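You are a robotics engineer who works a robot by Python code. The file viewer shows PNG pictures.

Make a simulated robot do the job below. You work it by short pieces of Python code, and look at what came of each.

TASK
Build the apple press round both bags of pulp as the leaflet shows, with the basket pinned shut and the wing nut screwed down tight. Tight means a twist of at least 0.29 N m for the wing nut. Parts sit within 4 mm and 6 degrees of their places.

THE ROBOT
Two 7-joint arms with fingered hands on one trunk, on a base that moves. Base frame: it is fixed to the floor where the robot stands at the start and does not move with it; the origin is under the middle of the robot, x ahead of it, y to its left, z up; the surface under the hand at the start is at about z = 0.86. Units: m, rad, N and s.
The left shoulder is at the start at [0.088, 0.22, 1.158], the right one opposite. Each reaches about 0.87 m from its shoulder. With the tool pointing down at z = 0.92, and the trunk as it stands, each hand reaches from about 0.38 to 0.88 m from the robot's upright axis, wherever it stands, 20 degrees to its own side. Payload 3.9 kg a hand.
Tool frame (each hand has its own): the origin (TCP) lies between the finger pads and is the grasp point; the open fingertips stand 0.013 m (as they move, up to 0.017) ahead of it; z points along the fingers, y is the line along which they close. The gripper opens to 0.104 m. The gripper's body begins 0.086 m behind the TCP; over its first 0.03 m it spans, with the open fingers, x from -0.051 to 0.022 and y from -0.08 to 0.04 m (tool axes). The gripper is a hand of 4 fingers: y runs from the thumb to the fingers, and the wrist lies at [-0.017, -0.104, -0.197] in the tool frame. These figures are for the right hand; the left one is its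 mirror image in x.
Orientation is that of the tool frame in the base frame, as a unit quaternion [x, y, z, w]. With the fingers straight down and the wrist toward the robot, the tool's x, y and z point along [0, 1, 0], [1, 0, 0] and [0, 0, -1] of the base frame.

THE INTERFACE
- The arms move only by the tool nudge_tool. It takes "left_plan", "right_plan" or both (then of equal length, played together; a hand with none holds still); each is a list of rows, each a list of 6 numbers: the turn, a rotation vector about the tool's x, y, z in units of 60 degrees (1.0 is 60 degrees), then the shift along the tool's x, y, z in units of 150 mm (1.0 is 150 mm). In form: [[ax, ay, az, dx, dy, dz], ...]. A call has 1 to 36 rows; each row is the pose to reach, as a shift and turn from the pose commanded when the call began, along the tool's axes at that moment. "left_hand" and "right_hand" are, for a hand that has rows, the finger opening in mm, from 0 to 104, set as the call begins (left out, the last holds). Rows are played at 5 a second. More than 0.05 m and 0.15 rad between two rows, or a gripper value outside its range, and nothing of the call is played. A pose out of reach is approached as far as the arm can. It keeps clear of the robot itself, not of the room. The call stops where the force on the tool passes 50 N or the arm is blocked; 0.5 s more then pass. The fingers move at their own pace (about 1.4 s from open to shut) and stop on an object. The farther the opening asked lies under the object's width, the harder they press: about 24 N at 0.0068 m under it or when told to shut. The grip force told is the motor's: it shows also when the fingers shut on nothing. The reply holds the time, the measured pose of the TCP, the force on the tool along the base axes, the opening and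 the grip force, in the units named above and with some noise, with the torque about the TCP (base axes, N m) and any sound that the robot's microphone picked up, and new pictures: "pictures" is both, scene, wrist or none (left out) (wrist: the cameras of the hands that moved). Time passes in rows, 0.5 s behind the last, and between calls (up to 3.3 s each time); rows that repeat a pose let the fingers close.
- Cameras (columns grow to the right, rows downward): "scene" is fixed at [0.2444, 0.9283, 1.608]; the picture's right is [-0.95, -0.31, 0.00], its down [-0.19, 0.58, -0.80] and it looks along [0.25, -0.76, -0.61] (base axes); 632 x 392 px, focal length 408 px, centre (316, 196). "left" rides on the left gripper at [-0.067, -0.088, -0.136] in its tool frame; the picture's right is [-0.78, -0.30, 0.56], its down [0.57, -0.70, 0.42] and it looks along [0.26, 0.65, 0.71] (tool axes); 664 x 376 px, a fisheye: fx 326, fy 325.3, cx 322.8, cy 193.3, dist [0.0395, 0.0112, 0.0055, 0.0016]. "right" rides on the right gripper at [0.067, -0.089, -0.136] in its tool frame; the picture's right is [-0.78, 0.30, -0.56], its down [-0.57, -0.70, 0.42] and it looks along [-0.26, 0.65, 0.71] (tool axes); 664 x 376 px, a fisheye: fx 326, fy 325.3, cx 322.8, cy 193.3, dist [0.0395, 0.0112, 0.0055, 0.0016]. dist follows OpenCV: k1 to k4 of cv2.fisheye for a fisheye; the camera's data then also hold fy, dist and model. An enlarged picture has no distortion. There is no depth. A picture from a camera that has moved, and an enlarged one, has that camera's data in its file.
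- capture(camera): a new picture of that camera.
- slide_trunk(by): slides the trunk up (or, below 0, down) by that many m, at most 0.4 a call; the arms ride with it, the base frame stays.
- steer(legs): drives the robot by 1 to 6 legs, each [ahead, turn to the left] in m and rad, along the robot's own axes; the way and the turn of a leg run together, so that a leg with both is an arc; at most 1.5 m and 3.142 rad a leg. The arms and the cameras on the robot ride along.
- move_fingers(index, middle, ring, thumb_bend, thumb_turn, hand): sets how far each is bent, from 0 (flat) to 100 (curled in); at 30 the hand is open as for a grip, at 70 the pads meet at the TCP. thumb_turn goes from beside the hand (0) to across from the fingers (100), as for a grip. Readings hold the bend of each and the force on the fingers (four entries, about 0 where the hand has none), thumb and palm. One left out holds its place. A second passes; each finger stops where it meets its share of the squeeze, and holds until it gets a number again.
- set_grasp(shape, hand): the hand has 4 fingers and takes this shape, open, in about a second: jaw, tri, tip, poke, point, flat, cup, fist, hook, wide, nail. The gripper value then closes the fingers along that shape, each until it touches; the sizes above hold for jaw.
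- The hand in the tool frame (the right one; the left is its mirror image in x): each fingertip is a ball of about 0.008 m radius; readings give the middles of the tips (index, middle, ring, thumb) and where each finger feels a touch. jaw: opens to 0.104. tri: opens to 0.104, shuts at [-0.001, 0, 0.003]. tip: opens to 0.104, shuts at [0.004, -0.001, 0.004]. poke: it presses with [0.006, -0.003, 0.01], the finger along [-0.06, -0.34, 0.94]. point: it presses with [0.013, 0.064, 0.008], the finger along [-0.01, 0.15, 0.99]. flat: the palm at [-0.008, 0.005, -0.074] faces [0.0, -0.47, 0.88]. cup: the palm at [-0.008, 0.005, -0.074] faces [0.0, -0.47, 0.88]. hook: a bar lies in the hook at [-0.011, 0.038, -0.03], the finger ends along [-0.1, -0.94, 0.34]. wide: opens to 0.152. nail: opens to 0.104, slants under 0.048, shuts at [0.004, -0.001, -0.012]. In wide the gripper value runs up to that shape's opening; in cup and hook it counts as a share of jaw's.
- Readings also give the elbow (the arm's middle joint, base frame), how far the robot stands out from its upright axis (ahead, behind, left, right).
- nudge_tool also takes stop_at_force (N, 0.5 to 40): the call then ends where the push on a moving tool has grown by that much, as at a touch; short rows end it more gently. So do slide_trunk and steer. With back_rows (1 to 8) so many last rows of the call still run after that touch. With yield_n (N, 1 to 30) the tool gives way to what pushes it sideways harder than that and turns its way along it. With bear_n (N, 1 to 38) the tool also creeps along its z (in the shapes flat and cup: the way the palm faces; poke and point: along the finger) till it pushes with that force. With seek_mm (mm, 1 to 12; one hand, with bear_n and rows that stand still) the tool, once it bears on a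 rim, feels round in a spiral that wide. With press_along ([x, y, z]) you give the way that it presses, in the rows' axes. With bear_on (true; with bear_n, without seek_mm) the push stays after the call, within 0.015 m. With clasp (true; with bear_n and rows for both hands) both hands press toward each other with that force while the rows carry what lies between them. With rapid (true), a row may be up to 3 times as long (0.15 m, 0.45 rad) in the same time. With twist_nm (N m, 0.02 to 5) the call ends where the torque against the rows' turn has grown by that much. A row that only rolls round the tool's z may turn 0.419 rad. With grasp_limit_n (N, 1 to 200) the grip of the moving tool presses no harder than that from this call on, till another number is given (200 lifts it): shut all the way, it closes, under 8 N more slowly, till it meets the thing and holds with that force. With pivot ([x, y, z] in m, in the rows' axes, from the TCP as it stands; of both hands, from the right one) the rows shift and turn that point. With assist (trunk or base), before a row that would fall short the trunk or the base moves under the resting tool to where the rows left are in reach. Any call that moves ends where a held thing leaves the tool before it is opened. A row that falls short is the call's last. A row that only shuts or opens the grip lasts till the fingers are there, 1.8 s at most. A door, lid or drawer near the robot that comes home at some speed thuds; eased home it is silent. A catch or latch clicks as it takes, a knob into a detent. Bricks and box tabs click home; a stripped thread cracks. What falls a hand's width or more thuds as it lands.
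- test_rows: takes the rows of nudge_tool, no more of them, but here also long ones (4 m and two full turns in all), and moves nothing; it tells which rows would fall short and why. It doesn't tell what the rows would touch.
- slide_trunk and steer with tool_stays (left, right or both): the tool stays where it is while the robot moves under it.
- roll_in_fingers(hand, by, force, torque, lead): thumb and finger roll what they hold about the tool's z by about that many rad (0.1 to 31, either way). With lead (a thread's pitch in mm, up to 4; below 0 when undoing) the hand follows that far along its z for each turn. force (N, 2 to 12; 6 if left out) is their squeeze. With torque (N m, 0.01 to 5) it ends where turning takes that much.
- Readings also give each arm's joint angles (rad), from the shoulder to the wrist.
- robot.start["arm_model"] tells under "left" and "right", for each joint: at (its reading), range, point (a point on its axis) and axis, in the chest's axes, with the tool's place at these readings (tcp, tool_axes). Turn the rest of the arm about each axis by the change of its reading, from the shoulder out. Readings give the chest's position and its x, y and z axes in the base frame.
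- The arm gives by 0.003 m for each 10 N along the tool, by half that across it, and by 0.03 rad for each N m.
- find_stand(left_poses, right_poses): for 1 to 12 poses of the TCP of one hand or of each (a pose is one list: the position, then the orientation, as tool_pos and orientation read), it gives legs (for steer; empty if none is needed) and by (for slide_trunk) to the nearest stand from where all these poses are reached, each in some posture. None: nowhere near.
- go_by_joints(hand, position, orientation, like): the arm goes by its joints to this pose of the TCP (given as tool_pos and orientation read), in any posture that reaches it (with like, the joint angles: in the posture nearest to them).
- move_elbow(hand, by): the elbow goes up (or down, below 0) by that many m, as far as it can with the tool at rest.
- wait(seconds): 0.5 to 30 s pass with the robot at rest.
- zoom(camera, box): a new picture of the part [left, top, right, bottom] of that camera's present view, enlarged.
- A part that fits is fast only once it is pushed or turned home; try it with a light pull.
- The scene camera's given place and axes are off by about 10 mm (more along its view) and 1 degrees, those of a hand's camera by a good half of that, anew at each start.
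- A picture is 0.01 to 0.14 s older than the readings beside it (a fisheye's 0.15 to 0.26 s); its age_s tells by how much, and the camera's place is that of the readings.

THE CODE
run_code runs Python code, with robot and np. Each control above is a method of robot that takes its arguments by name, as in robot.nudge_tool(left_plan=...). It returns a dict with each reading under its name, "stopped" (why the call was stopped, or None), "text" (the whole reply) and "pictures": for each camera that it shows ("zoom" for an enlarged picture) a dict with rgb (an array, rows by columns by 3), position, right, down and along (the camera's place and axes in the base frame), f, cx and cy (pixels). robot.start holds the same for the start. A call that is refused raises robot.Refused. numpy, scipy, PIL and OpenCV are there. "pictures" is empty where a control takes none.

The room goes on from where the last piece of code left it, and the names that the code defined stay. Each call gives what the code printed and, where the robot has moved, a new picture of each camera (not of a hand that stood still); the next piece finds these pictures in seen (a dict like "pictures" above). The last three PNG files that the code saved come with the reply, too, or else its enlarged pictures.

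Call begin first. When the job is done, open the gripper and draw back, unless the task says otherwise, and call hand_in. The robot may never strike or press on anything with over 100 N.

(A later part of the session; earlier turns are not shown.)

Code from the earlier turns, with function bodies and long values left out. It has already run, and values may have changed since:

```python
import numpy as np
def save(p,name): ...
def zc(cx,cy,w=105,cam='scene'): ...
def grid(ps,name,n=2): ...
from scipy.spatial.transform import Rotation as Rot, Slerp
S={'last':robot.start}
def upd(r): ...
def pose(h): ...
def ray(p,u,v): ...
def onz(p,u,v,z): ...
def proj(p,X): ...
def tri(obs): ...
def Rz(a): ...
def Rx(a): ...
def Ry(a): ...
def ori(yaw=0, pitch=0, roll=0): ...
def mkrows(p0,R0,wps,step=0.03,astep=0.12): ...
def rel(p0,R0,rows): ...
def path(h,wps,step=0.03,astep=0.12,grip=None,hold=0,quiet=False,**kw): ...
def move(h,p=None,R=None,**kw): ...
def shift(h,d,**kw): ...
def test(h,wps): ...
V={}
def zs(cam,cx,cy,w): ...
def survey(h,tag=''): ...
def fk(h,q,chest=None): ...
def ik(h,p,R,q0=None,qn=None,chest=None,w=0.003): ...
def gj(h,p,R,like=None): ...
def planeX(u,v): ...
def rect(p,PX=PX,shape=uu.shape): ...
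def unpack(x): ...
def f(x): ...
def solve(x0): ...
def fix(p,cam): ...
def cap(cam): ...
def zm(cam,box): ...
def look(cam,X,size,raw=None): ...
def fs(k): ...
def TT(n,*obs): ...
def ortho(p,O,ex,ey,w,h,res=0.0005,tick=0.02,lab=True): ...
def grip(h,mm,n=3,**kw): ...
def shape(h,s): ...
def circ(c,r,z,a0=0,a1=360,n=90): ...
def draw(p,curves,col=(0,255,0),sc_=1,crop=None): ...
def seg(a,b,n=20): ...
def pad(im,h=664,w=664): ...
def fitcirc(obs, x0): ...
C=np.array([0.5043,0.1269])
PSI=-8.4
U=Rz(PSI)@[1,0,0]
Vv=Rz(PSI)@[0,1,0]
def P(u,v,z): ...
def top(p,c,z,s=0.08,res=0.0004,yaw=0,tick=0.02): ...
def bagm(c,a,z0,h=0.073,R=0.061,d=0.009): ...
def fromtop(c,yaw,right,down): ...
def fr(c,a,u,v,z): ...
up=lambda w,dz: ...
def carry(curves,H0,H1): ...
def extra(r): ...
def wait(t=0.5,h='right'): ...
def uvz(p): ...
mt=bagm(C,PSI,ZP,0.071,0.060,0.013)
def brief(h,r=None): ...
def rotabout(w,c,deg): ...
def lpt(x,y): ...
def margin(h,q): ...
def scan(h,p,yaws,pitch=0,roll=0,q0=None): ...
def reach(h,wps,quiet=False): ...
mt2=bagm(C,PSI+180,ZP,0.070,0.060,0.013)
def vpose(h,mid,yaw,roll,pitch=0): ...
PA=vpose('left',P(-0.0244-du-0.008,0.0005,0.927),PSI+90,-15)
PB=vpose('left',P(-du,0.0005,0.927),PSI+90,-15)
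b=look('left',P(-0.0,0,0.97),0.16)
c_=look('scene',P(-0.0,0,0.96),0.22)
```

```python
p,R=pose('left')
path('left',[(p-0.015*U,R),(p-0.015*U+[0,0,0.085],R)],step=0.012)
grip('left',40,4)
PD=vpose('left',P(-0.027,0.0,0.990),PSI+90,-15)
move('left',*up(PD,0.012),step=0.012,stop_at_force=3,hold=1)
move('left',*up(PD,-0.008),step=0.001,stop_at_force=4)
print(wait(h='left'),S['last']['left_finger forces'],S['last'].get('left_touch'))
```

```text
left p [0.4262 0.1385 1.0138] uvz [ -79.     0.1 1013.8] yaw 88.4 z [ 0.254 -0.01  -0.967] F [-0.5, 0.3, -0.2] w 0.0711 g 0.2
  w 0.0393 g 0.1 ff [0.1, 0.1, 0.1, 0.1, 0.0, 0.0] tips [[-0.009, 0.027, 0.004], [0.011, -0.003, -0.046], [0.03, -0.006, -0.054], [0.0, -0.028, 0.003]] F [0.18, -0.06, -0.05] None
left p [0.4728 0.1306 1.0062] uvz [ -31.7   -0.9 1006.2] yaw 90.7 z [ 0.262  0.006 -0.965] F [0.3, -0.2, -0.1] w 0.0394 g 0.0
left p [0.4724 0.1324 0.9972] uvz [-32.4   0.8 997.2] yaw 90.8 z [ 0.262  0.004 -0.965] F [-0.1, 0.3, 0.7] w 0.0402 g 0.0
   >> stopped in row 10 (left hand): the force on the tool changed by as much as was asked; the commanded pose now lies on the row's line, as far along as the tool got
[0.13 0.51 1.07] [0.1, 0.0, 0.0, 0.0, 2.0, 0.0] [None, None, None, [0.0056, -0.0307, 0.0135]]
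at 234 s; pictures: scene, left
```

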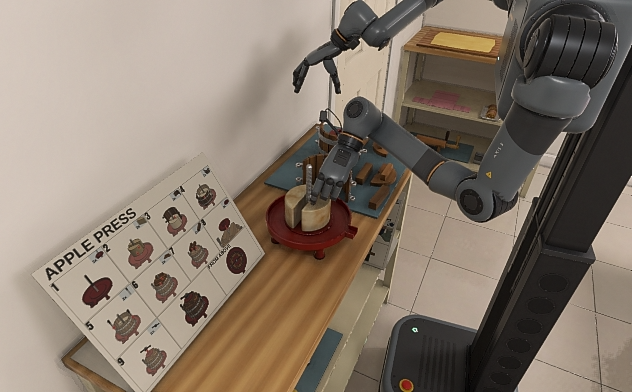

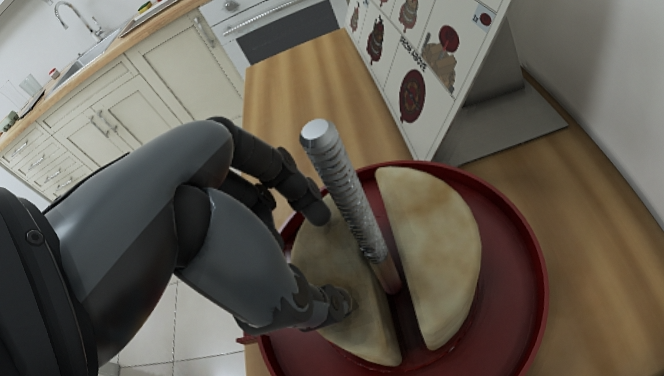

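```python
p,R=pose('left')
Rn=R@Rx(3.0)
pv=np.array([0.005,-0.03,0.0135]);pn=p+R@pv-Rn@pv
print(Rn[:,1])
move('left',pn,Rn,astep=0.02,hold=2,stop_at_force=5)
print(S['last']['left_finger forces'],S['last'].get('left_mean force'))
for i in range(4):
    F=wait(h='left');print(F,S['last']['left_finger forces'])
    if F[2]>3.5: break
    shift('left',[0,0,-0.0006],hold=1,quiet=True)
```

```text
[-0.0004  0.9987 -0.0504]
left p [0.4732 0.1321 0.9964] uvz [-31.5   0.6 996.4] yaw 91.0 z [ 0.258 -0.046 -0.965] F [0.4, 0.3, 3.0] w 0.0408 g 0.1
[2.5, 0.0, 0.0, 0.0, 0.0, 0.0] [0.01, 0.46, 2.36]
[-0.49  0.11  2.74] [2.5, 0.1, 0.1, 0.1, 0.0, 0.1]
[-0.24 -0.07  3.15] [3.6, 0.0, 0.0, 0.1, 0.0, 0.0]
[-0.22 -0.06  4.14] [4.1, 0.1, 0.0, 0.1, 0.1, 0.0]
at 242 s; pictures: scene
```

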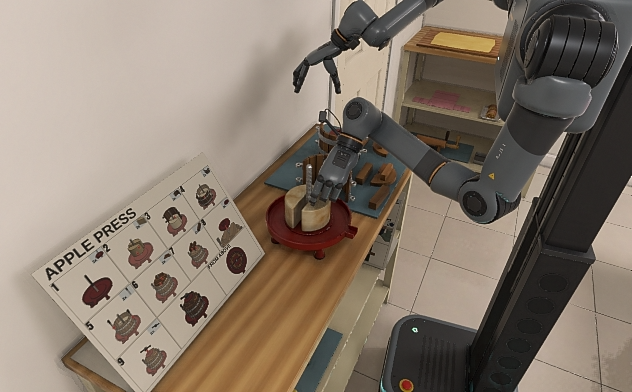

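```python
for i in range(5):
    ff=S['last']['left_finger forces'];print(ff)
    if min(ff[0],ff[4])>1.2: break
    p,R=pose('left');s_=-0.6 if ff[0]>ff[4] else 0.4
    move('left',p+[0,0,-0.0002],R@Rx(s_),hold=2,quiet=True)
print(S['last']['left_finger forces'],S['last']['left_mean force'])
shift('left',-0.004*U,step=0.0007,hold=2);print(S['last']['left_finger forces'],S['last']['left_mean force'])
b=look('left',P(-0.0,0,0.97),0.16);c_=look('scene',P(-0.0,0,0.96),0.22)
grid([top(b,C,0.981,s=0.07,res=0.00025,yaw=PSI,tick=0.01),top(c_,C,0.981,s=0.07,res=0.00025,yaw=PSI,tick=0.01)],'a.png',2)
```

```text
[4.1, 0.1, 0.0, 0.1, 0.1, 0.0]
[5.6, 0.1, 0.0, 0.0, 0.1, 0.0]
[1.6, 0.0, 0.1, 0.0, 3.5, 0.0]
[1.6, 0.0, 0.1, 0.0, 3.5, 0.0] [0.24, -0.54, 5.13]
left p [0.4698 0.1303 0.9965] uvz [-34.6  -1.7 996.5] yaw 90.6 z [ 0.258 -0.029 -0.966] F [1.8, -0.8, 4.7] w 0.0396 g 0.1
[1.5, 0.0, 0.1, 0.0, 2.6, 0.0] [1.1, -0.22, 4.12]
at 250 s; pictures: scene, left, a.png
```

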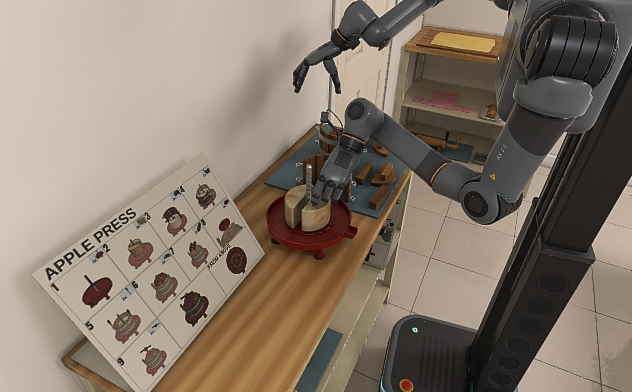

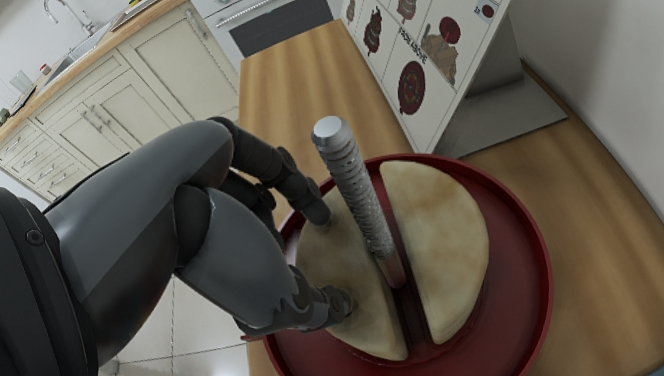

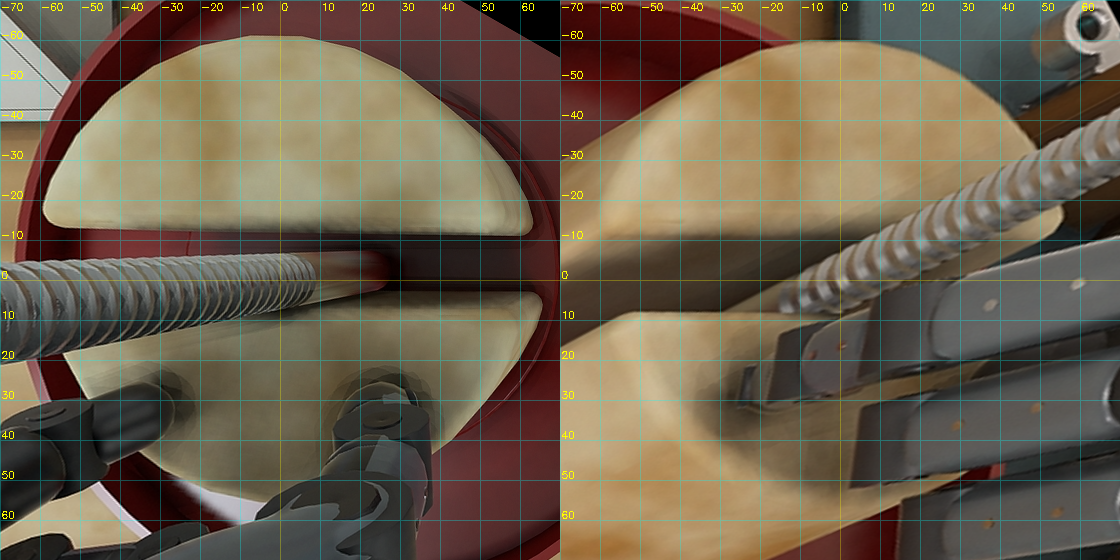

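```python
shift('left',-0.004*U,step=0.0007,hold=2);print(S['last']['left_finger forces'],S['last']['left_mean force'],S['last']['left_fingertips'],S['last']['left_touch'])
c_=look('scene',P(-0.0,0,0.96),0.22)
grid([top(c_,C,0.981,s=0.07,res=0.00025,yaw=PSI,tick=0.01)],'a.png',1)
```

```text
left p [0.4649 0.1318 0.9958] uvz [-39.7  -0.9 995.8] yaw 90.6 z [ 0.26  -0.029 -0.965] F [2.6, -0.2, 6.7] w 0.0407 g 0.0
[3.3, 0.0, 0.0, 0.0, 3.3, 0.0] [1.42, -0.16, 6.5] [[-0.009, 0.0259, 0.0044], [0.0114, -0.0027, -0.0457], [0.03, -0.0062, -0.0545], [0.0003, -0.028, 0.0023]] [[-0.0053, 0.0276, 0.0133], None, None, [0.0074, -0.0299, 0.0111]]
at 255 s; pictures: scene, left, a.png
```

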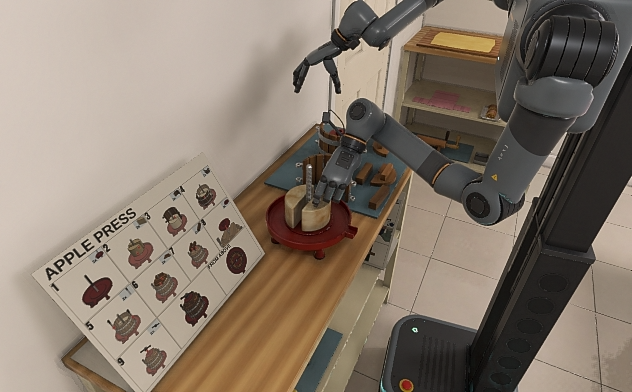

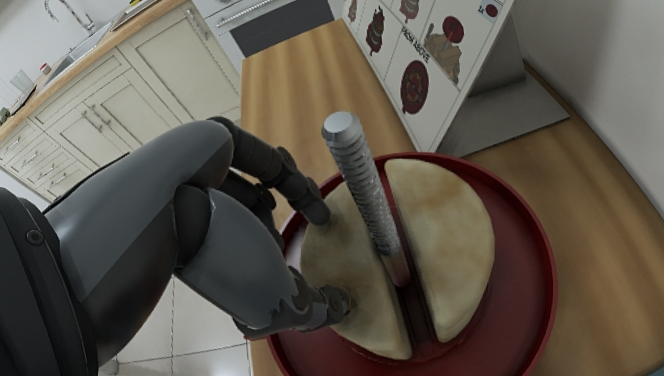

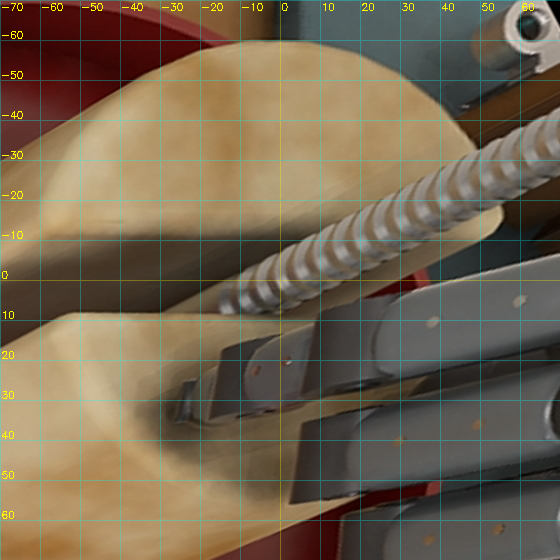

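```python
p,R=pose('left')
path('left',[(p+[0,0,0.03],R),(p-0.08*U+[0,0,0.10],R)],step=0.015)
w=(P(-0.14,0.02,1.10),ori(PSI,-10))
if reach('left',[w]): move('left',*w)
shape('left','flat');print(S['last']['left_bend'],S['last']['left_fingertips'])
r=upd(robot.move_fingers(hand='left',index=12,middle=0,ring=12));print(r['left_bend'],r['left_fingertips'],r['left_joint angles'])
```

```text
left p [0.388  0.1445 1.0943] uvz [-117.6    0.4 1094.3] yaw 90.5 z [ 0.258 -0.029 -0.966] F [-0.1, 0.3, 0.7] w 0.0384 g 0.0
every row is in reach
left p [0.367  0.1664 1.0992] uvz [-141.6   19.  1099.2] yaw -8.3 z [-0.173  0.027 -0.985] F [0.3, 0.4, -0.7] w 0.0384 g 0.0
[4.0, 5.0, 8.0, 72.0, 5.0] [[-0.0157, 0.0919, -0.0211], [0.011, 0.1, -0.0137], [0.0382, 0.0885, -0.0154], [-0.0473, 0.0525, -0.0457]]
[13.0, 0.0, 12.0, 33.0, 0.0] [[-0.0148, 0.0819, -0.0115], [0.0113, 0.1054, -0.0186], [0.0374, 0.0835, -0.0111], [-0.0395, 0.0555, -0.0468]] [-0.267, 0.346, -0.483, 2.51, 0.01, -1.674, 0.386]
at 267 s; pictures: scene, left
```

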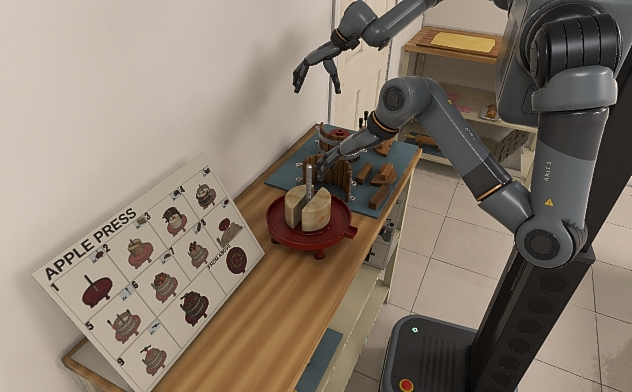

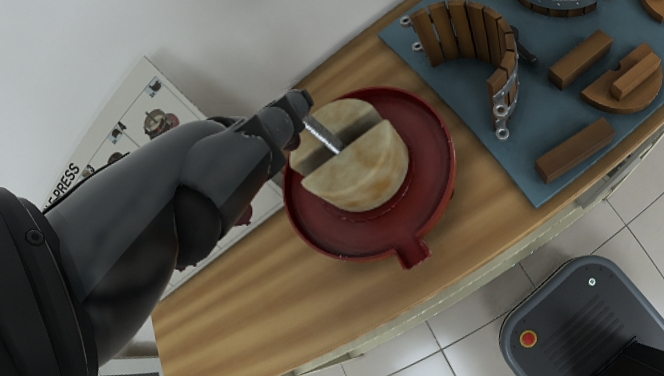

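```python
r=upd(robot.move_fingers(hand='left',index=8,middle=100,ring=6));print(r['left_bend'],r['left_fingertips'])
t=np.array(S['last']['left_fingertips'])
R=ori(PSI,5,0);d=R@(t[2]-t[0]);print(d)
R=Rot.from_rotvec(U*-np.arctan2(d[2],d@Vv)).as_matrix()@R;print(R@(t[2]-t[0]))
PD=(P(-0.027,0,0.9907)-R@((t[0]+t[2])/2),R);print(uvz(PD[0]),[uvz(PD[0]+R@a) for a in t])
w=[(PD[0]+[-0.01,0,0.04],ori(PSI,-5)),up(PD,0.012)]
if reach('left',w+[PD]):
    path('left',w,step=0.012,stop_at_force=3,hold=1)
    move('left',*up(PD,-0.008),step=0.001,stop_at_force=4)
    print(wait(h='left'),S['last']['left_finger forces'],S['last'].get('left_touch'),S['last']['left_fingertips'])
save(look('scene',P(-0.03,0,0.98),0.22),'a.png')
```

```text
[8.0, 28.0, 6.0, 34.0, 0.0] [[-0.0151, 0.0872, -0.0153], [0.0107, 0.0626, 0.0071], [0.0378, 0.0916, -0.0168], [-0.0395, 0.0555, -0.0468]]
[0.0119 0.0517 0.0019]
[ 0.0119  0.0517 -0.    ]
[-0.1147 -0.0122  0.9673] [array([-0.0291, -0.0265,  0.9907]), array([-0.0517, -0.0016,  0.9653]), array([-0.0249,  0.0265,  0.9907]), array([-0.0635, -0.0498,  1.0202])]
every row is in reach
left p [0.3902 0.1333 0.9788] uvz [-113.8  -10.3  978.8] yaw -8.5 z [ 0.079 -0.048 -0.996] F [0.0, 0.5, -0.4] w 0.0355 g 0.1
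left p [0.3886 0.1303 0.9673] uvz [-115.   -13.5  967.3] yaw -8.4 z [ 0.091 -0.048 -0.995] F [-1.0, 0.5, 3.2] w 0.0357 g 1.3
   >> stopped in row 19 (left hand): the force on the tool changed by as much as was asked; the commanded pose now lies on the row's line, as far along as the tool got
[ 0.19 -0.29  0.54] [0.0, 0.1, 0.8, 0.1, 0.0, 0.1] [None, None, [0.0376, 0.09, -0.0101], None] [[-0.0157, 0.0915, -0.0184], [0.0105, -0.0072, -0.0565], [0.0383, 0.0912, -0.0176], [-0.0395, 0.0555, -0.0468]]
at 282 s; pictures: scene, left, a.png
```

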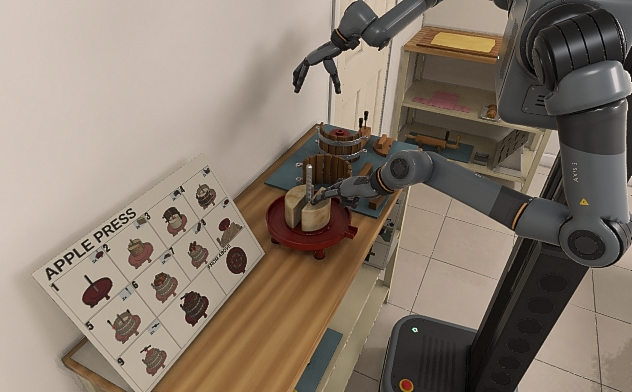

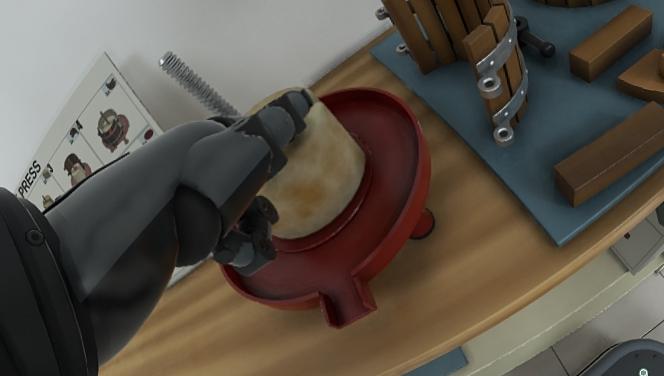

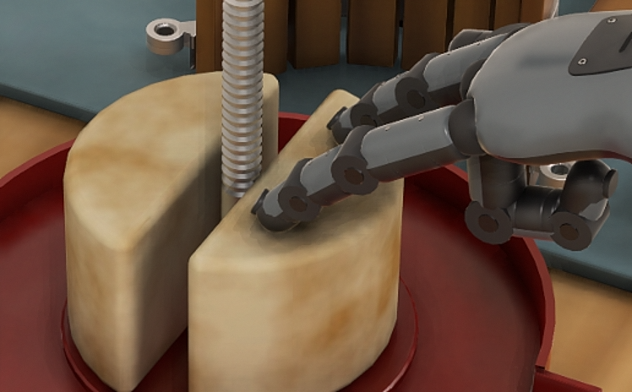

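```python
for i in range(8):
    ff=S['last']['left_finger forces'];print(ff)
    if min(ff[0],ff[2])>1.3: break
    p,R=pose('left');t=np.array(S['last']['left_fingertips'])
    if abs(ff[0]-ff[2])>0.6:
        a=np.radians(0.8)*(1 if ff[2]>ff[0] else -1);Q=Rot.from_rotvec(U*a).as_matrix();pv=p+R@(t[0]+t[2])/2
        move('left',pv+Q@(p-pv)+[0,0,-0.0005],Q@R,hold=2,quiet=True)
    else: shift('left',[0,0,-0.0008],hold=2,quiet=True)
print(S['last']['left_finger forces'],S['last']['left_mean force'])
shift('left',-0.0045*U,step=0.0007,hold=2);print(S['last']['left_finger forces'],S['last']['left_mean force'])
c_=look('scene',P(-0.0,0,0.96),0.22)
grid([top(c_,C,0.981,s=0.07,res=0.00025,yaw=PSI,tick=0.01)],'a.png',1)
```

```text
[0.0, 0.1, 0.8, 0.1, 0.0, 0.1]
[1.8, 0.0, 0.1, 0.0, 0.0, 0.0]
[5.2, 0.0, 0.0, 0.0, 0.0, 0.0]
[0.0, 0.0, 0.0, 0.0, 0.0, 0.0]
[3.0, 0.0, 0.0, 0.1, 0.1, 0.0]
[0.4, 0.0, 0.2, 0.0, 0.0, 0.0]
[0.9, 0.0, 0.0, 0.1, 0.0, 0.0]
[0.7, 0.1, 0.0, 0.0, 0.0, 0.0]
[1.0, 0.0, 0.0, 0.0, 0.1, 0.1] [-0.12, 0.19, 0.56]
left p [0.3833 0.13   0.9616] uvz [-120.2  -14.6  961.6] yaw -8.2 z [ 0.078 -0.102 -0.992] F [0.3, -0.1, 1.2] w 0.0351 g 0.7
[0.7, 0.0, 0.0, 0.0, 0.0, 0.0] [0.1, 0.15, 0.23]
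at 297 s; pictures: scene, left, a.png
```

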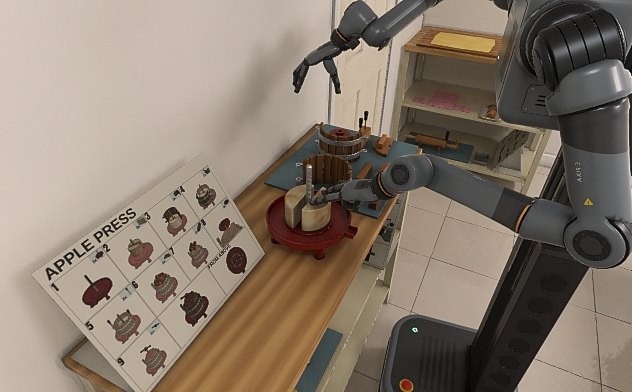

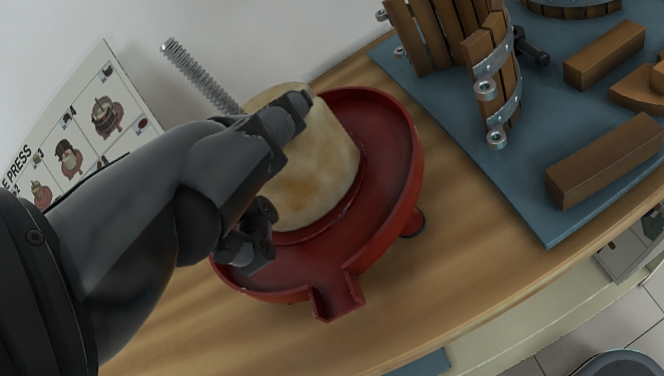

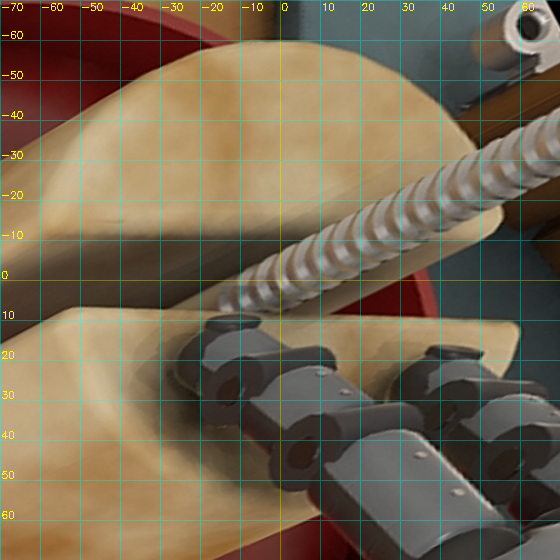

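```python
print(S['last']['left_bend'],S['last']['left_fingertips'],S['last']['left_touch'])
p,R=pose('left');t=np.array(S['last']['left_fingertips']);print([uvz(p+R@a) for a in t])
```

```text
[3.0, 100.0, 0.0, 35.0, 0.0] [[-0.0162, 0.0919, -0.0191], [0.0105, -0.0072, -0.0565], [0.0388, 0.0983, -0.0259], [-0.0395, 0.0555, -0.0468]] [[-0.0147, 0.091, -0.0125], None, None, None]
[array([-0.0303, -0.028 ,  0.9904]), array([-0.1325,  0.0008,  1.016 ]), array([-0.0248,  0.0275,  0.9928]), array([-0.069 , -0.0491,  1.0166])]
at 297 s; pictures: none, as the robot has not moved
```

```python
shift('left',[0,0,0.012]-0.005*U,step=0.004,quiet=True)
r=upd(robot.move_fingers(hand='left',index=0,ring=0));wait(1.0,'left');print(S['last']['left_bend'],S['last']['left_fingertips'])
t=np.array(S['last']['left_fingertips'])
R=ori(PSI,0,0);d=R@(t[2]-t[0])
R=Rot.from_rotvec(U*-np.arctan2(d[2],d@Vv)).as_matrix()@R
PD=(P(-0.026,0,0.9907)-R@((t[0]+t[2])/2),R);print(uvz(PD[0]),[uvz(PD[0]+R@a) for a in t])
move('left',*up(PD,0.008),step=0.005,stop_at_force=3,hold=1)
move('left',*up(PD,-0.008),step=0.001,stop_at_force=5)
print(wait(h='left'),S['last']['left_finger forces'],S['last'].get('left_touch'),S['last']['left_fingertips'])
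```

```text
[0.0, 100.0, 0.0, 35.0, 0.0] [[-0.0175, 0.0969, -0.0244], [0.0105, -0.0072, -0.0565], [0.0385, 0.0962, -0.0237], [-0.0395, 0.0555, -0.0468]]
[-0.1226 -0.0102  0.9665] [array([-0.0257, -0.028 ,  0.9907]), array([-0.1298, -0.0004,  1.0231]), array([-0.0264,  0.028 ,  0.9907]), array([-0.0671, -0.0503,  1.0128])]
left p [0.3818 0.1368 0.9742] uvz [-122.6   -8.1  974.2] yaw -8.6 z [ 0.001  0.014 -1.   ] F [1.2, -0.3, 0.1] w 0.0364 g 0.0
left p [0.3834 0.1324 0.9657] uvz [-120.4  -12.2  965.7] yaw -8.6 z [ 0.022  0.008 -1.   ] F [-1.3, -0.5, 4.6] w 0.0357 g 1.9
   >> stopped in row 16 (left hand): the force on the tool changed by as much as was asked; the commanded pose now lies on the row's line, as far along as the tool got
[-0.47 -0.16  1.31] [0.1, 0.1, 0.7, 0.0, 0.0, 0.0] [None, None, [0.0392, 0.1, -0.0207], None] [[-0.0172, 0.0987, -0.0288], [0.0105, -0.0072, -0.0565], [0.0397, 0.1008, -0.0272], [-0.0395, 0.0555, -0.0468]]
at 309 s; pictures: scene, left
```

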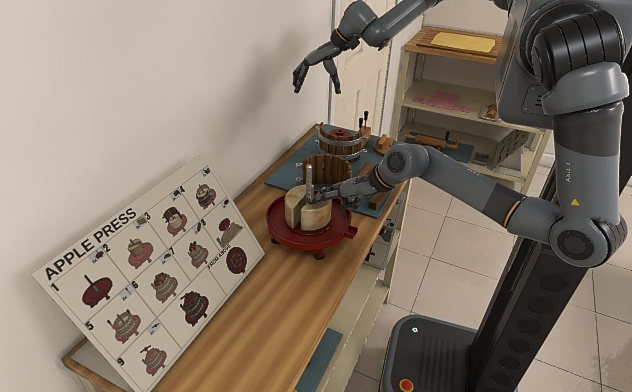

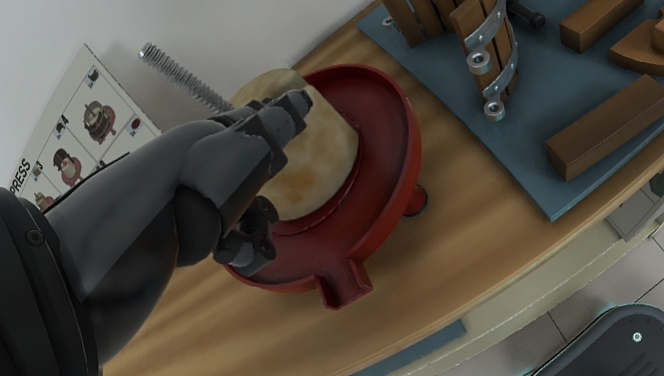

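```python
upd(robot.nudge_tool(left_plan=[[0]*6],grasp_limit_n=7))
r=upd(robot.move_fingers(hand='left',index=22,ring=22));print(wait(1.0,'left'),S['last']['left_bend'],S['last']['left_finger forces'],S['last']['left_fingertips'])
c_=look('scene',P(-0.0,0,0.96),0.22);i1=top(c_,C,0.981,s=0.07,res=0.00025,yaw=PSI,tick=0.01)
grid([i1],'a.png',1)
```

```text
[0.35 0.01 3.65] [0.0, 100.0, 0.0, 35.0, 0.0] [1.3, 0.0, 2.3, 0.0, 0.0, 0.0] [[-0.017, 0.0971, -0.0249], [0.0105, -0.0072, -0.0565], [0.0393, 0.0976, -0.0235], [-0.0395, 0.0555, -0.0468]]
at 316 s; pictures: scene, a.png
```

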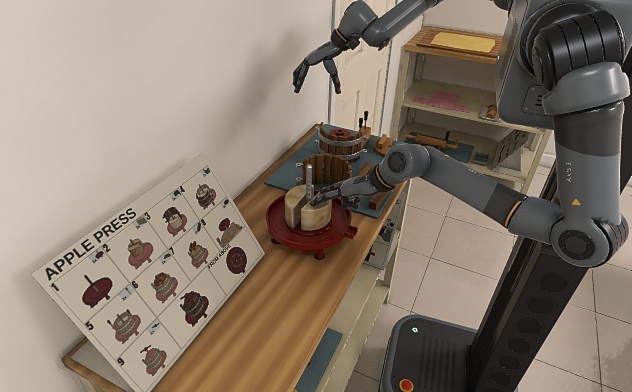

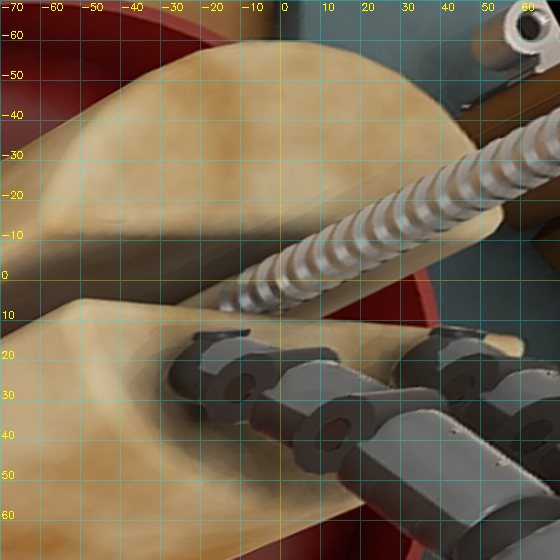

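```python
p,R=pose('left');t=np.array(S['last']['left_fingertips']);pv=p+R@(t[0]+t[2])/2
w=rotabout((p,R),pv,4.9)
move('left',w[0]-0.0035*U+0.001*Vv,w[1],step=0.001,astep=0.01,hold=2);print(S['last']['left_finger forces'],S['last']['left_mean force'],S['last']['left_bend'])
c_=look('scene',P(-0.0,0,0.96),0.22);i1=top(c_,C,0.981,s=0.07,res=0.00025,yaw=PSI,tick=0.01)
grid([i1],'a.png',1)
```

```text
left p [0.3788 0.127  0.9638] uvz [-124.2  -18.2  963.8] yaw -3.6 z [ 0.006  0.011 -1.   ] F [0.8, -0.2, 3.0] w 0.0359 g 1.0
[2.2, 0.0, 0.3, 0.1, 0.0, 0.0] [0.96, -1.5, 2.16] [0.0, 100.0, 7.0, 35.0, 0.0]
at 321 s; pictures: scene, left, a.png
```

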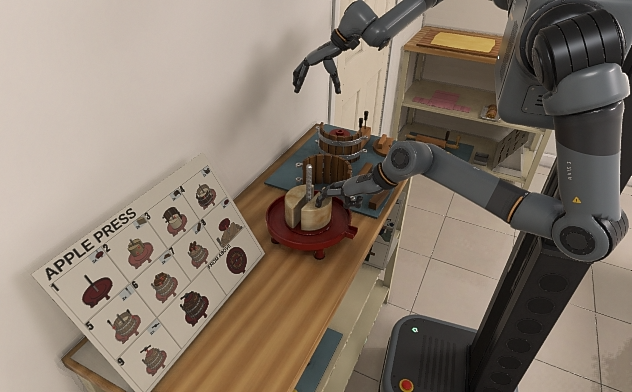

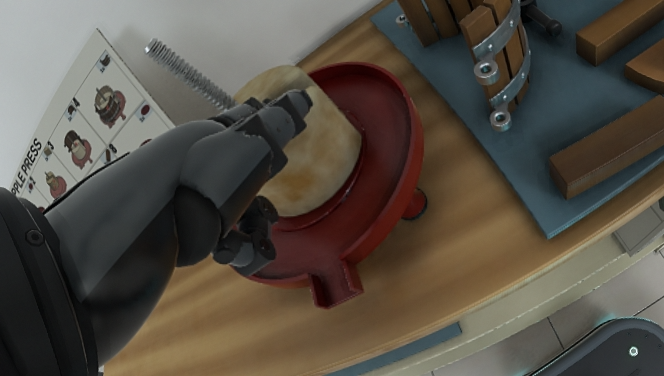

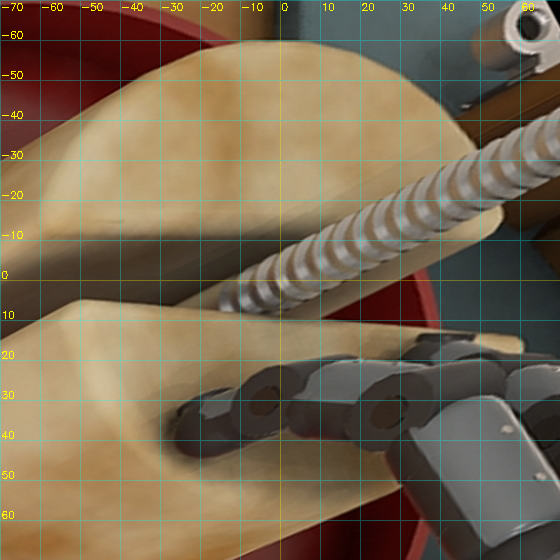

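```python
upd(robot.move_fingers(hand='left',index=0,ring=0));wait(0.5,'left')
p,R=pose('left')
path('left',[(p+[0,0,0.03],R),(p-0.02*U+[0,0,0.09],R)],step=0.012)
shape('left','wide');wait(1.5,'left');print(S['last']['left_bend'],S['last']['left_fingertips'],S['last']['left_width'])
w=[(P(-0.13,0.0,1.08),ori(40,0,-10)),(P(-0.09,0,1.07),ori(88,0,-20))]
if reach('left',w): path('left',w)
r=grip('left',134,5);print(r['left_bend'])
b=look('left',P(-0.0,0,0.97),0.16)
grid([top(b,C,0.981,s=0.07,res=0.00025,yaw=PSI,tick=0.01)],'a.png',1)
```

```text
left p [0.3599 0.1301 1.0507] uvz [-143.3  -17.9 1050.7] yaw -3.4 z [-0.001  0.013 -1.   ] F [0.2, 0.7, 0.1] w 0.0359 g 0.1
[13.0, 16.0, 12.0, 0.0, 96.0] [[-0.0155, 0.0833, -0.0127], [0.011, 0.0841, -0.013], [0.0374, 0.0847, -0.0176], [-0.0002, -0.0845, -0.0146]] 0.1512
every row is in reach
left p [0.4145 0.1402 1.0714] uvz [ -90.8    0.  1071.4] yaw 88.1 z [ 0.341 -0.011 -0.94 ] F [0.6, 0.4, -0.3] w 0.1512 g 0.1
  w 0.1341 g 0.2 ff [0.0, 0.1, 0.1, 0.0, 0.0, 0.0] tips [[-0.014, 0.074, -0.007], [0.011, 0.076, -0.007], [0.037, 0.074, -0.01], [-0.0, -0.074, -0.006]] F [0.1, -0.12, 0.14] None
[21.0, 21.0, 20.0, 13.0, 97.0]
at 338 s; pictures: scene, left, a.png
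```

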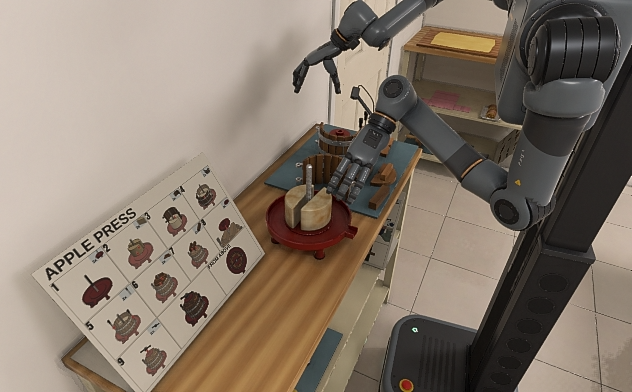

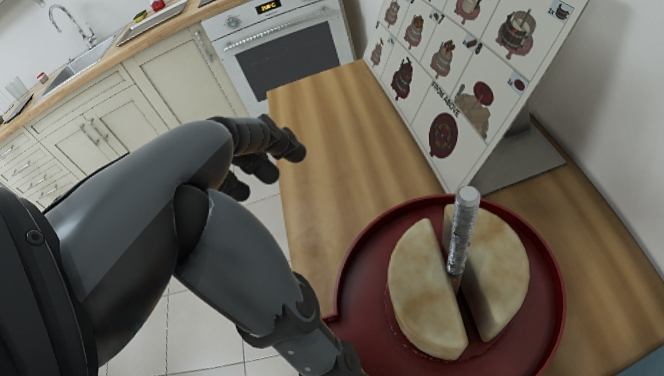

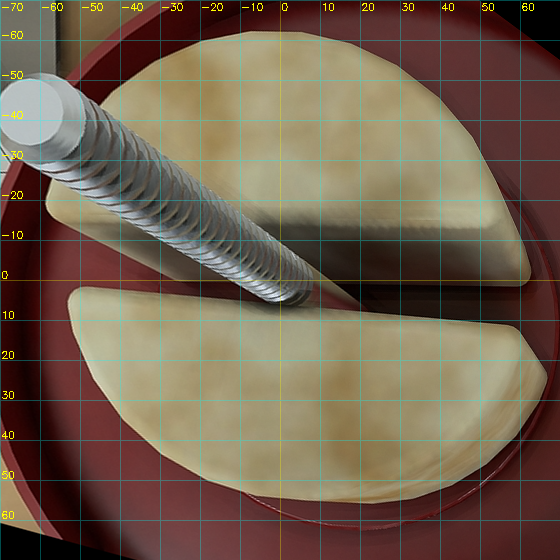

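```python
PG=vpose('left',P(-0.0195,-0.0035,0.972),PSI+90-4.9,-22)
w=[up(PG,0.035),PG]
print(uvz(PG[0]))
if reach('left',w):
    move('left',*up(PG,0.03),step=0.01,stop_at_force=3,hold=1)
    move('left',*PG,step=0.004,stop_at_force=3,hold=1,grasp_limit_n=10)
    r=upd(robot.move_fingers(hand='left',index=40,thumb_bend=36));print(wait(1.5,'left'),S['last']['left_bend'],S['last']['left_finger forces'],S['last']['left_fingertips'])
c_=look('scene',P(-0.0,0,0.96),0.22);b=look('left',P(-0.0,0,0.97),0.16)
grid([top(b,C,0.982,s=0.07,res=0.00025,yaw=PSI,tick=0.01),top(c_,C,0.981,s=0.07,res=0.00025,yaw=PSI,tick=0.01)],'a.png',2)
```

```text
[-0.0237 -0.0035  0.9634]
every row is in reach
left p [0.4813 0.129  0.9929] uvz [-23.1  -1.3 992.9] yaw 81.3 z [ 0.372 -0.052 -0.927] F [0.4, 0.5, -0.3] w 0.1342 g 0.0
left p [0.4812 0.1263 0.9632] uvz [-22.8  -4.  963.2] yaw 81.5 z [ 0.375 -0.06  -0.925] F [0.1, -0.4, 0.3] w 0.1342 g 0.1
[-0.05 -0.19  1.43] [29.0, 21.0, 20.0, 19.0, 97.0] [2.3, 0.1, 0.1, 0.0, 2.7, 0.0] [[-0.0131, 0.0658, -0.0014], [0.011, 0.0757, -0.0066], [0.0366, 0.0743, -0.0095], [-0.002, -0.0629, 0.0005]]
at 353 s; pictures: scene, left, a.png
```

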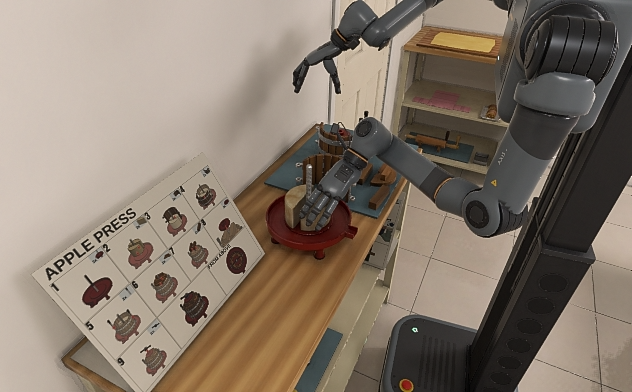

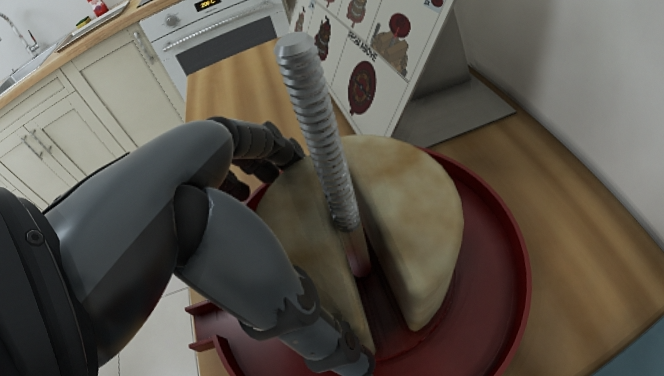

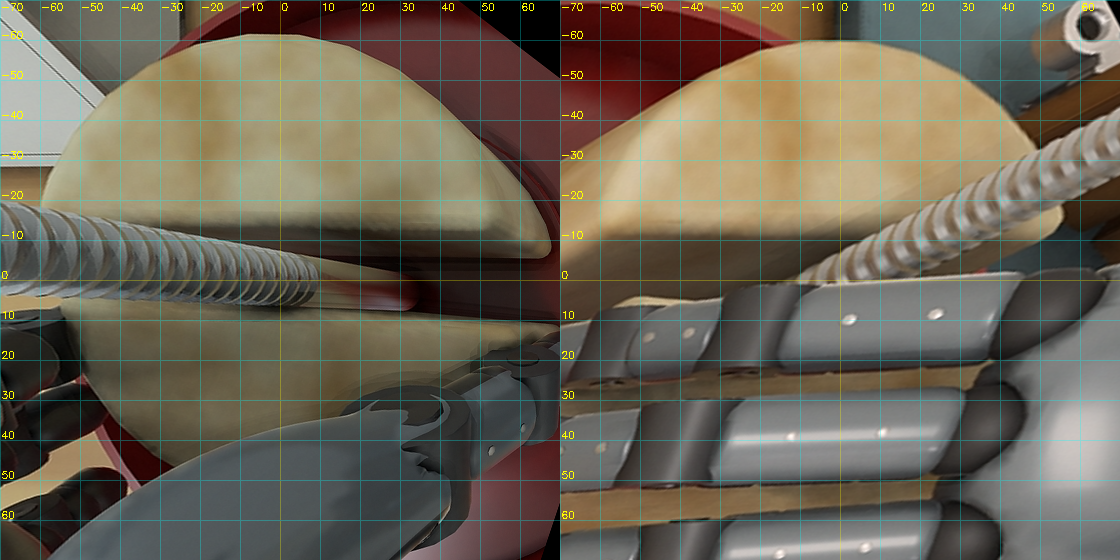

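```python
upd(robot.nudge_tool(left_plan=[[0]*6],grasp_limit_n=20))
r=upd(robot.move_fingers(hand='left',index=55,thumb_bend=50));print(wait(1.0,'left'),S['last']['left_bend'],S['last']['left_finger forces'],S['last']['left_fingertips'])
b0=look('left',P(-0.0,0,0.97),0.16)
w=rotabout(pose('left'),P(-0.0094,-0.0043,0),4.9)
move('left',w[0]-0.0035*U+0.004*Vv+[0,0,0.0005],w[1],step=0.001,astep=0.012,hold=2);print(S['last']['left_finger forces'],S['last']['left_mean force'],S['last']['left_bend'])
c_=look('scene',P(-0.0,0,0.96),0.22);b=look('left',P(-0.0,0,0.97),0.16)
grid([top(b0,C,0.982,s=0.07,res=0.00025,yaw=PSI,tick=0.01),top(b,C,0.982,s=0.07,res=0.00025,yaw=PSI,tick=0.01),top(c_,C,0.981,s=0.07,res=0.00025,yaw=PSI,tick=0.01)],'a.png',3)
```

```text
[-0.1   0.4   0.19] [30.0, 21.0, 20.0, 6.0, 97.0] [5.6, 0.0, 0.0, 0.0, 5.4, 0.0] [[-0.013, 0.0631, -0.0005], [0.011, 0.0757, -0.0066], [0.0366, 0.0743, -0.0095], [-0.002, -0.0604, 0.0009]]
left p [0.4781 0.1287 0.9636] uvz [-26.2  -2.  963.6] yaw 86.4 z [ 0.373 -0.026 -0.928] F [-1.0, 1.2, -1.0] w 0.1083 g 5.5
[5.3, 0.0, 0.1, 0.0, 5.0, 0.0] [0.28, -0.19, -0.2] [30.0, 21.0, 20.0, 5.0, 97.0]
at 362 s; pictures: scene, left, a.png
```

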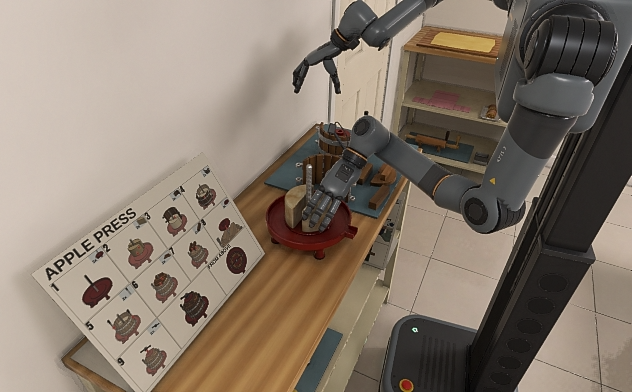

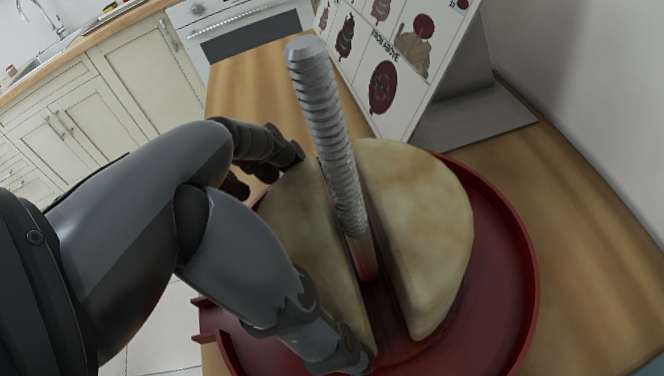

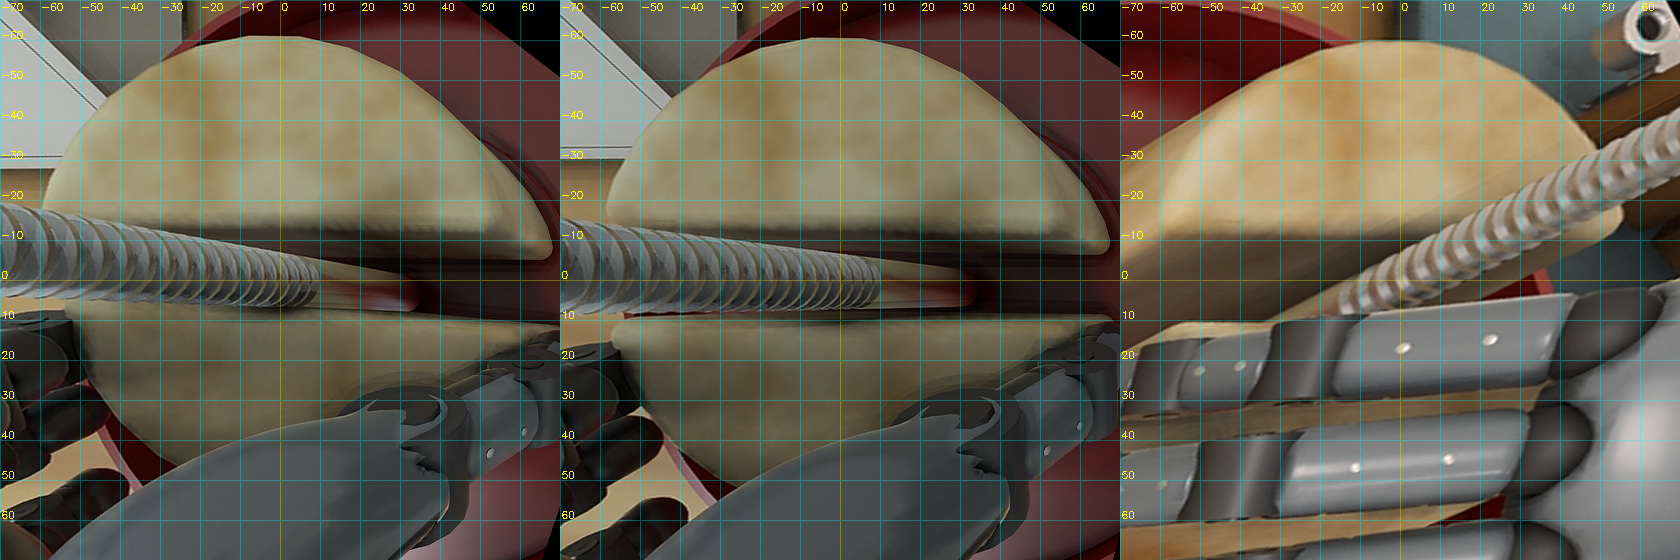

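```python
shift('left',-0.0024*U+0.0005*Vv,step=0.001,hold=2)
grip('left',134,6)
p,R=pose('left')
path('left',[(p+[0,0,0.04]-0.01*U,R),(P(-0.09,0,1.10),R)],step=0.012,stop_at_force=4)
shape('left','jaw')
OBS_L=(P(-0.02,0.075,1.17),ori(PSI,-25,0))
w=[(P(-0.07,0.05,1.17),ori(30,-10)),OBS_L]
if reach('left',w): path('left',w,hold=2)
c_=look('scene',P(-0.0,0,0.96),0.22);b=look('left',P(-0.0,0,0.97),0.18)
grid([top(b,C,0.981,s=0.07,res=0.00025,yaw=PSI,tick=0.01),top(c_,C,0.981,s=0.07,res=0.00025,yaw=PSI,tick=0.01)],'a.png',2)
```

```text
left p [0.4746 0.1291 0.9642] uvz [-29.7  -2.2 964.2] yaw 86.2 z [ 0.374 -0.026 -0.927] F [1.7, -0.3, 0.9] w 0.1083 g 4.8
  w 0.1338 g 0.0 ff [0.1, 0.0, 0.1, 0.0, 0.1, 0.1] tips [[-0.014, 0.073, -0.006], [0.011, 0.075, -0.005], [0.036, 0.077, -0.01], [-0.001, -0.076, -0.006]] F [0.42, -0.11, 0.05] None
left p [0.4166 0.1394 1.1018] uvz [ -88.6   -0.4 1101.8] yaw 86.3 z [ 0.372 -0.028 -0.928] F [0.5, 0.4, 0.4] w 0.1337 g 0.0
left hand would fall short: row 3 (row 3: the arm would meet the robot's body; short by 0.043 m and 0.559 rad; another posture of the arm reaches the last pose; with assist the robot looks for a place from which the rows are in reach)
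at 377 s; pictures: scene, left, a.png
```

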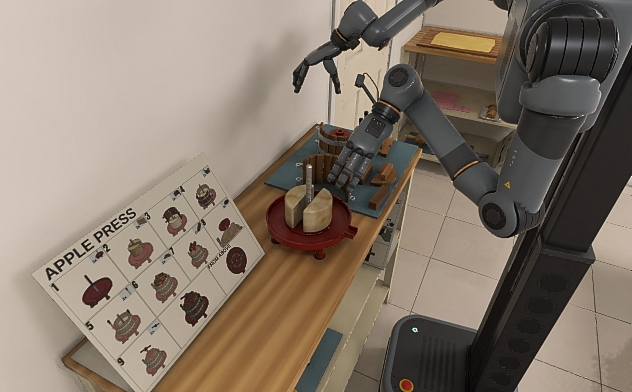

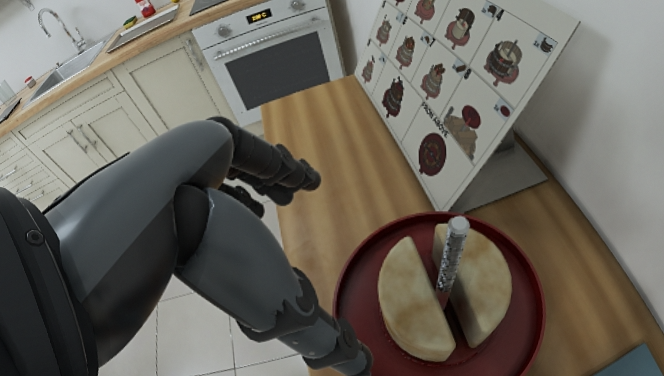

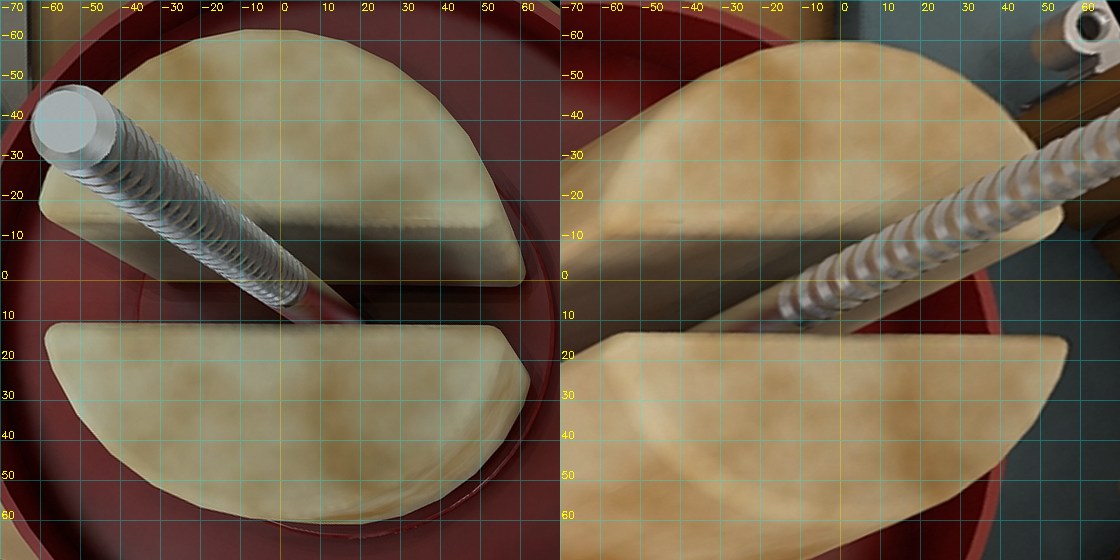

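```python
PARKL=(np.array([0.30,0.50,1.15]),ori(20,0))
w=[(P(-0.13,0.12,1.15),ori(70,0,-10)),PARKL]
if reach('left',w): path('left',w)
HB=(np.array([0.5313,-0.2967]),82.15);HA=(np.array([0.5082,-0.0357]),-98.2)
w=(np.array([0.60,-0.28,1.12]),ori(82,-25))
if reach('right',[w]): move('right',*w,hold=2)
b=look('right',fr(*HB,0.03,0,0.95),0.24);V['hb']=b
grid([top(b,fr(*HB,0.0,0,0)[:2],0.970,s=0.1,res=0.0003,yaw=HB[1],tick=0.01),pad(b['rgb'],667,667)],'a.png',2)
print(S['last']['right_joint angles'])
```

```text
left hand would fall short: row 2, 3 (row 2: the arm would meet the robot's body; short by 0.061 m and 0.209 rad; another posture of the arm reaches the last pose; with assist the robot looks for a place from which the rows are in reach)
every row is in reach
right p [ 0.5999 -0.2796  1.1207] uvz [ 154.  -388.2 1120.7] yaw 82.1 z [-0.06  -0.419 -0.906] F [-0.2, 0.2, 0.2] w 0.0946 g 0.1
[1.257, 1.114, -1.398, 1.511, 1.761, -1.171, -0.838]
at 384 s; pictures: scene, right, a.png
```

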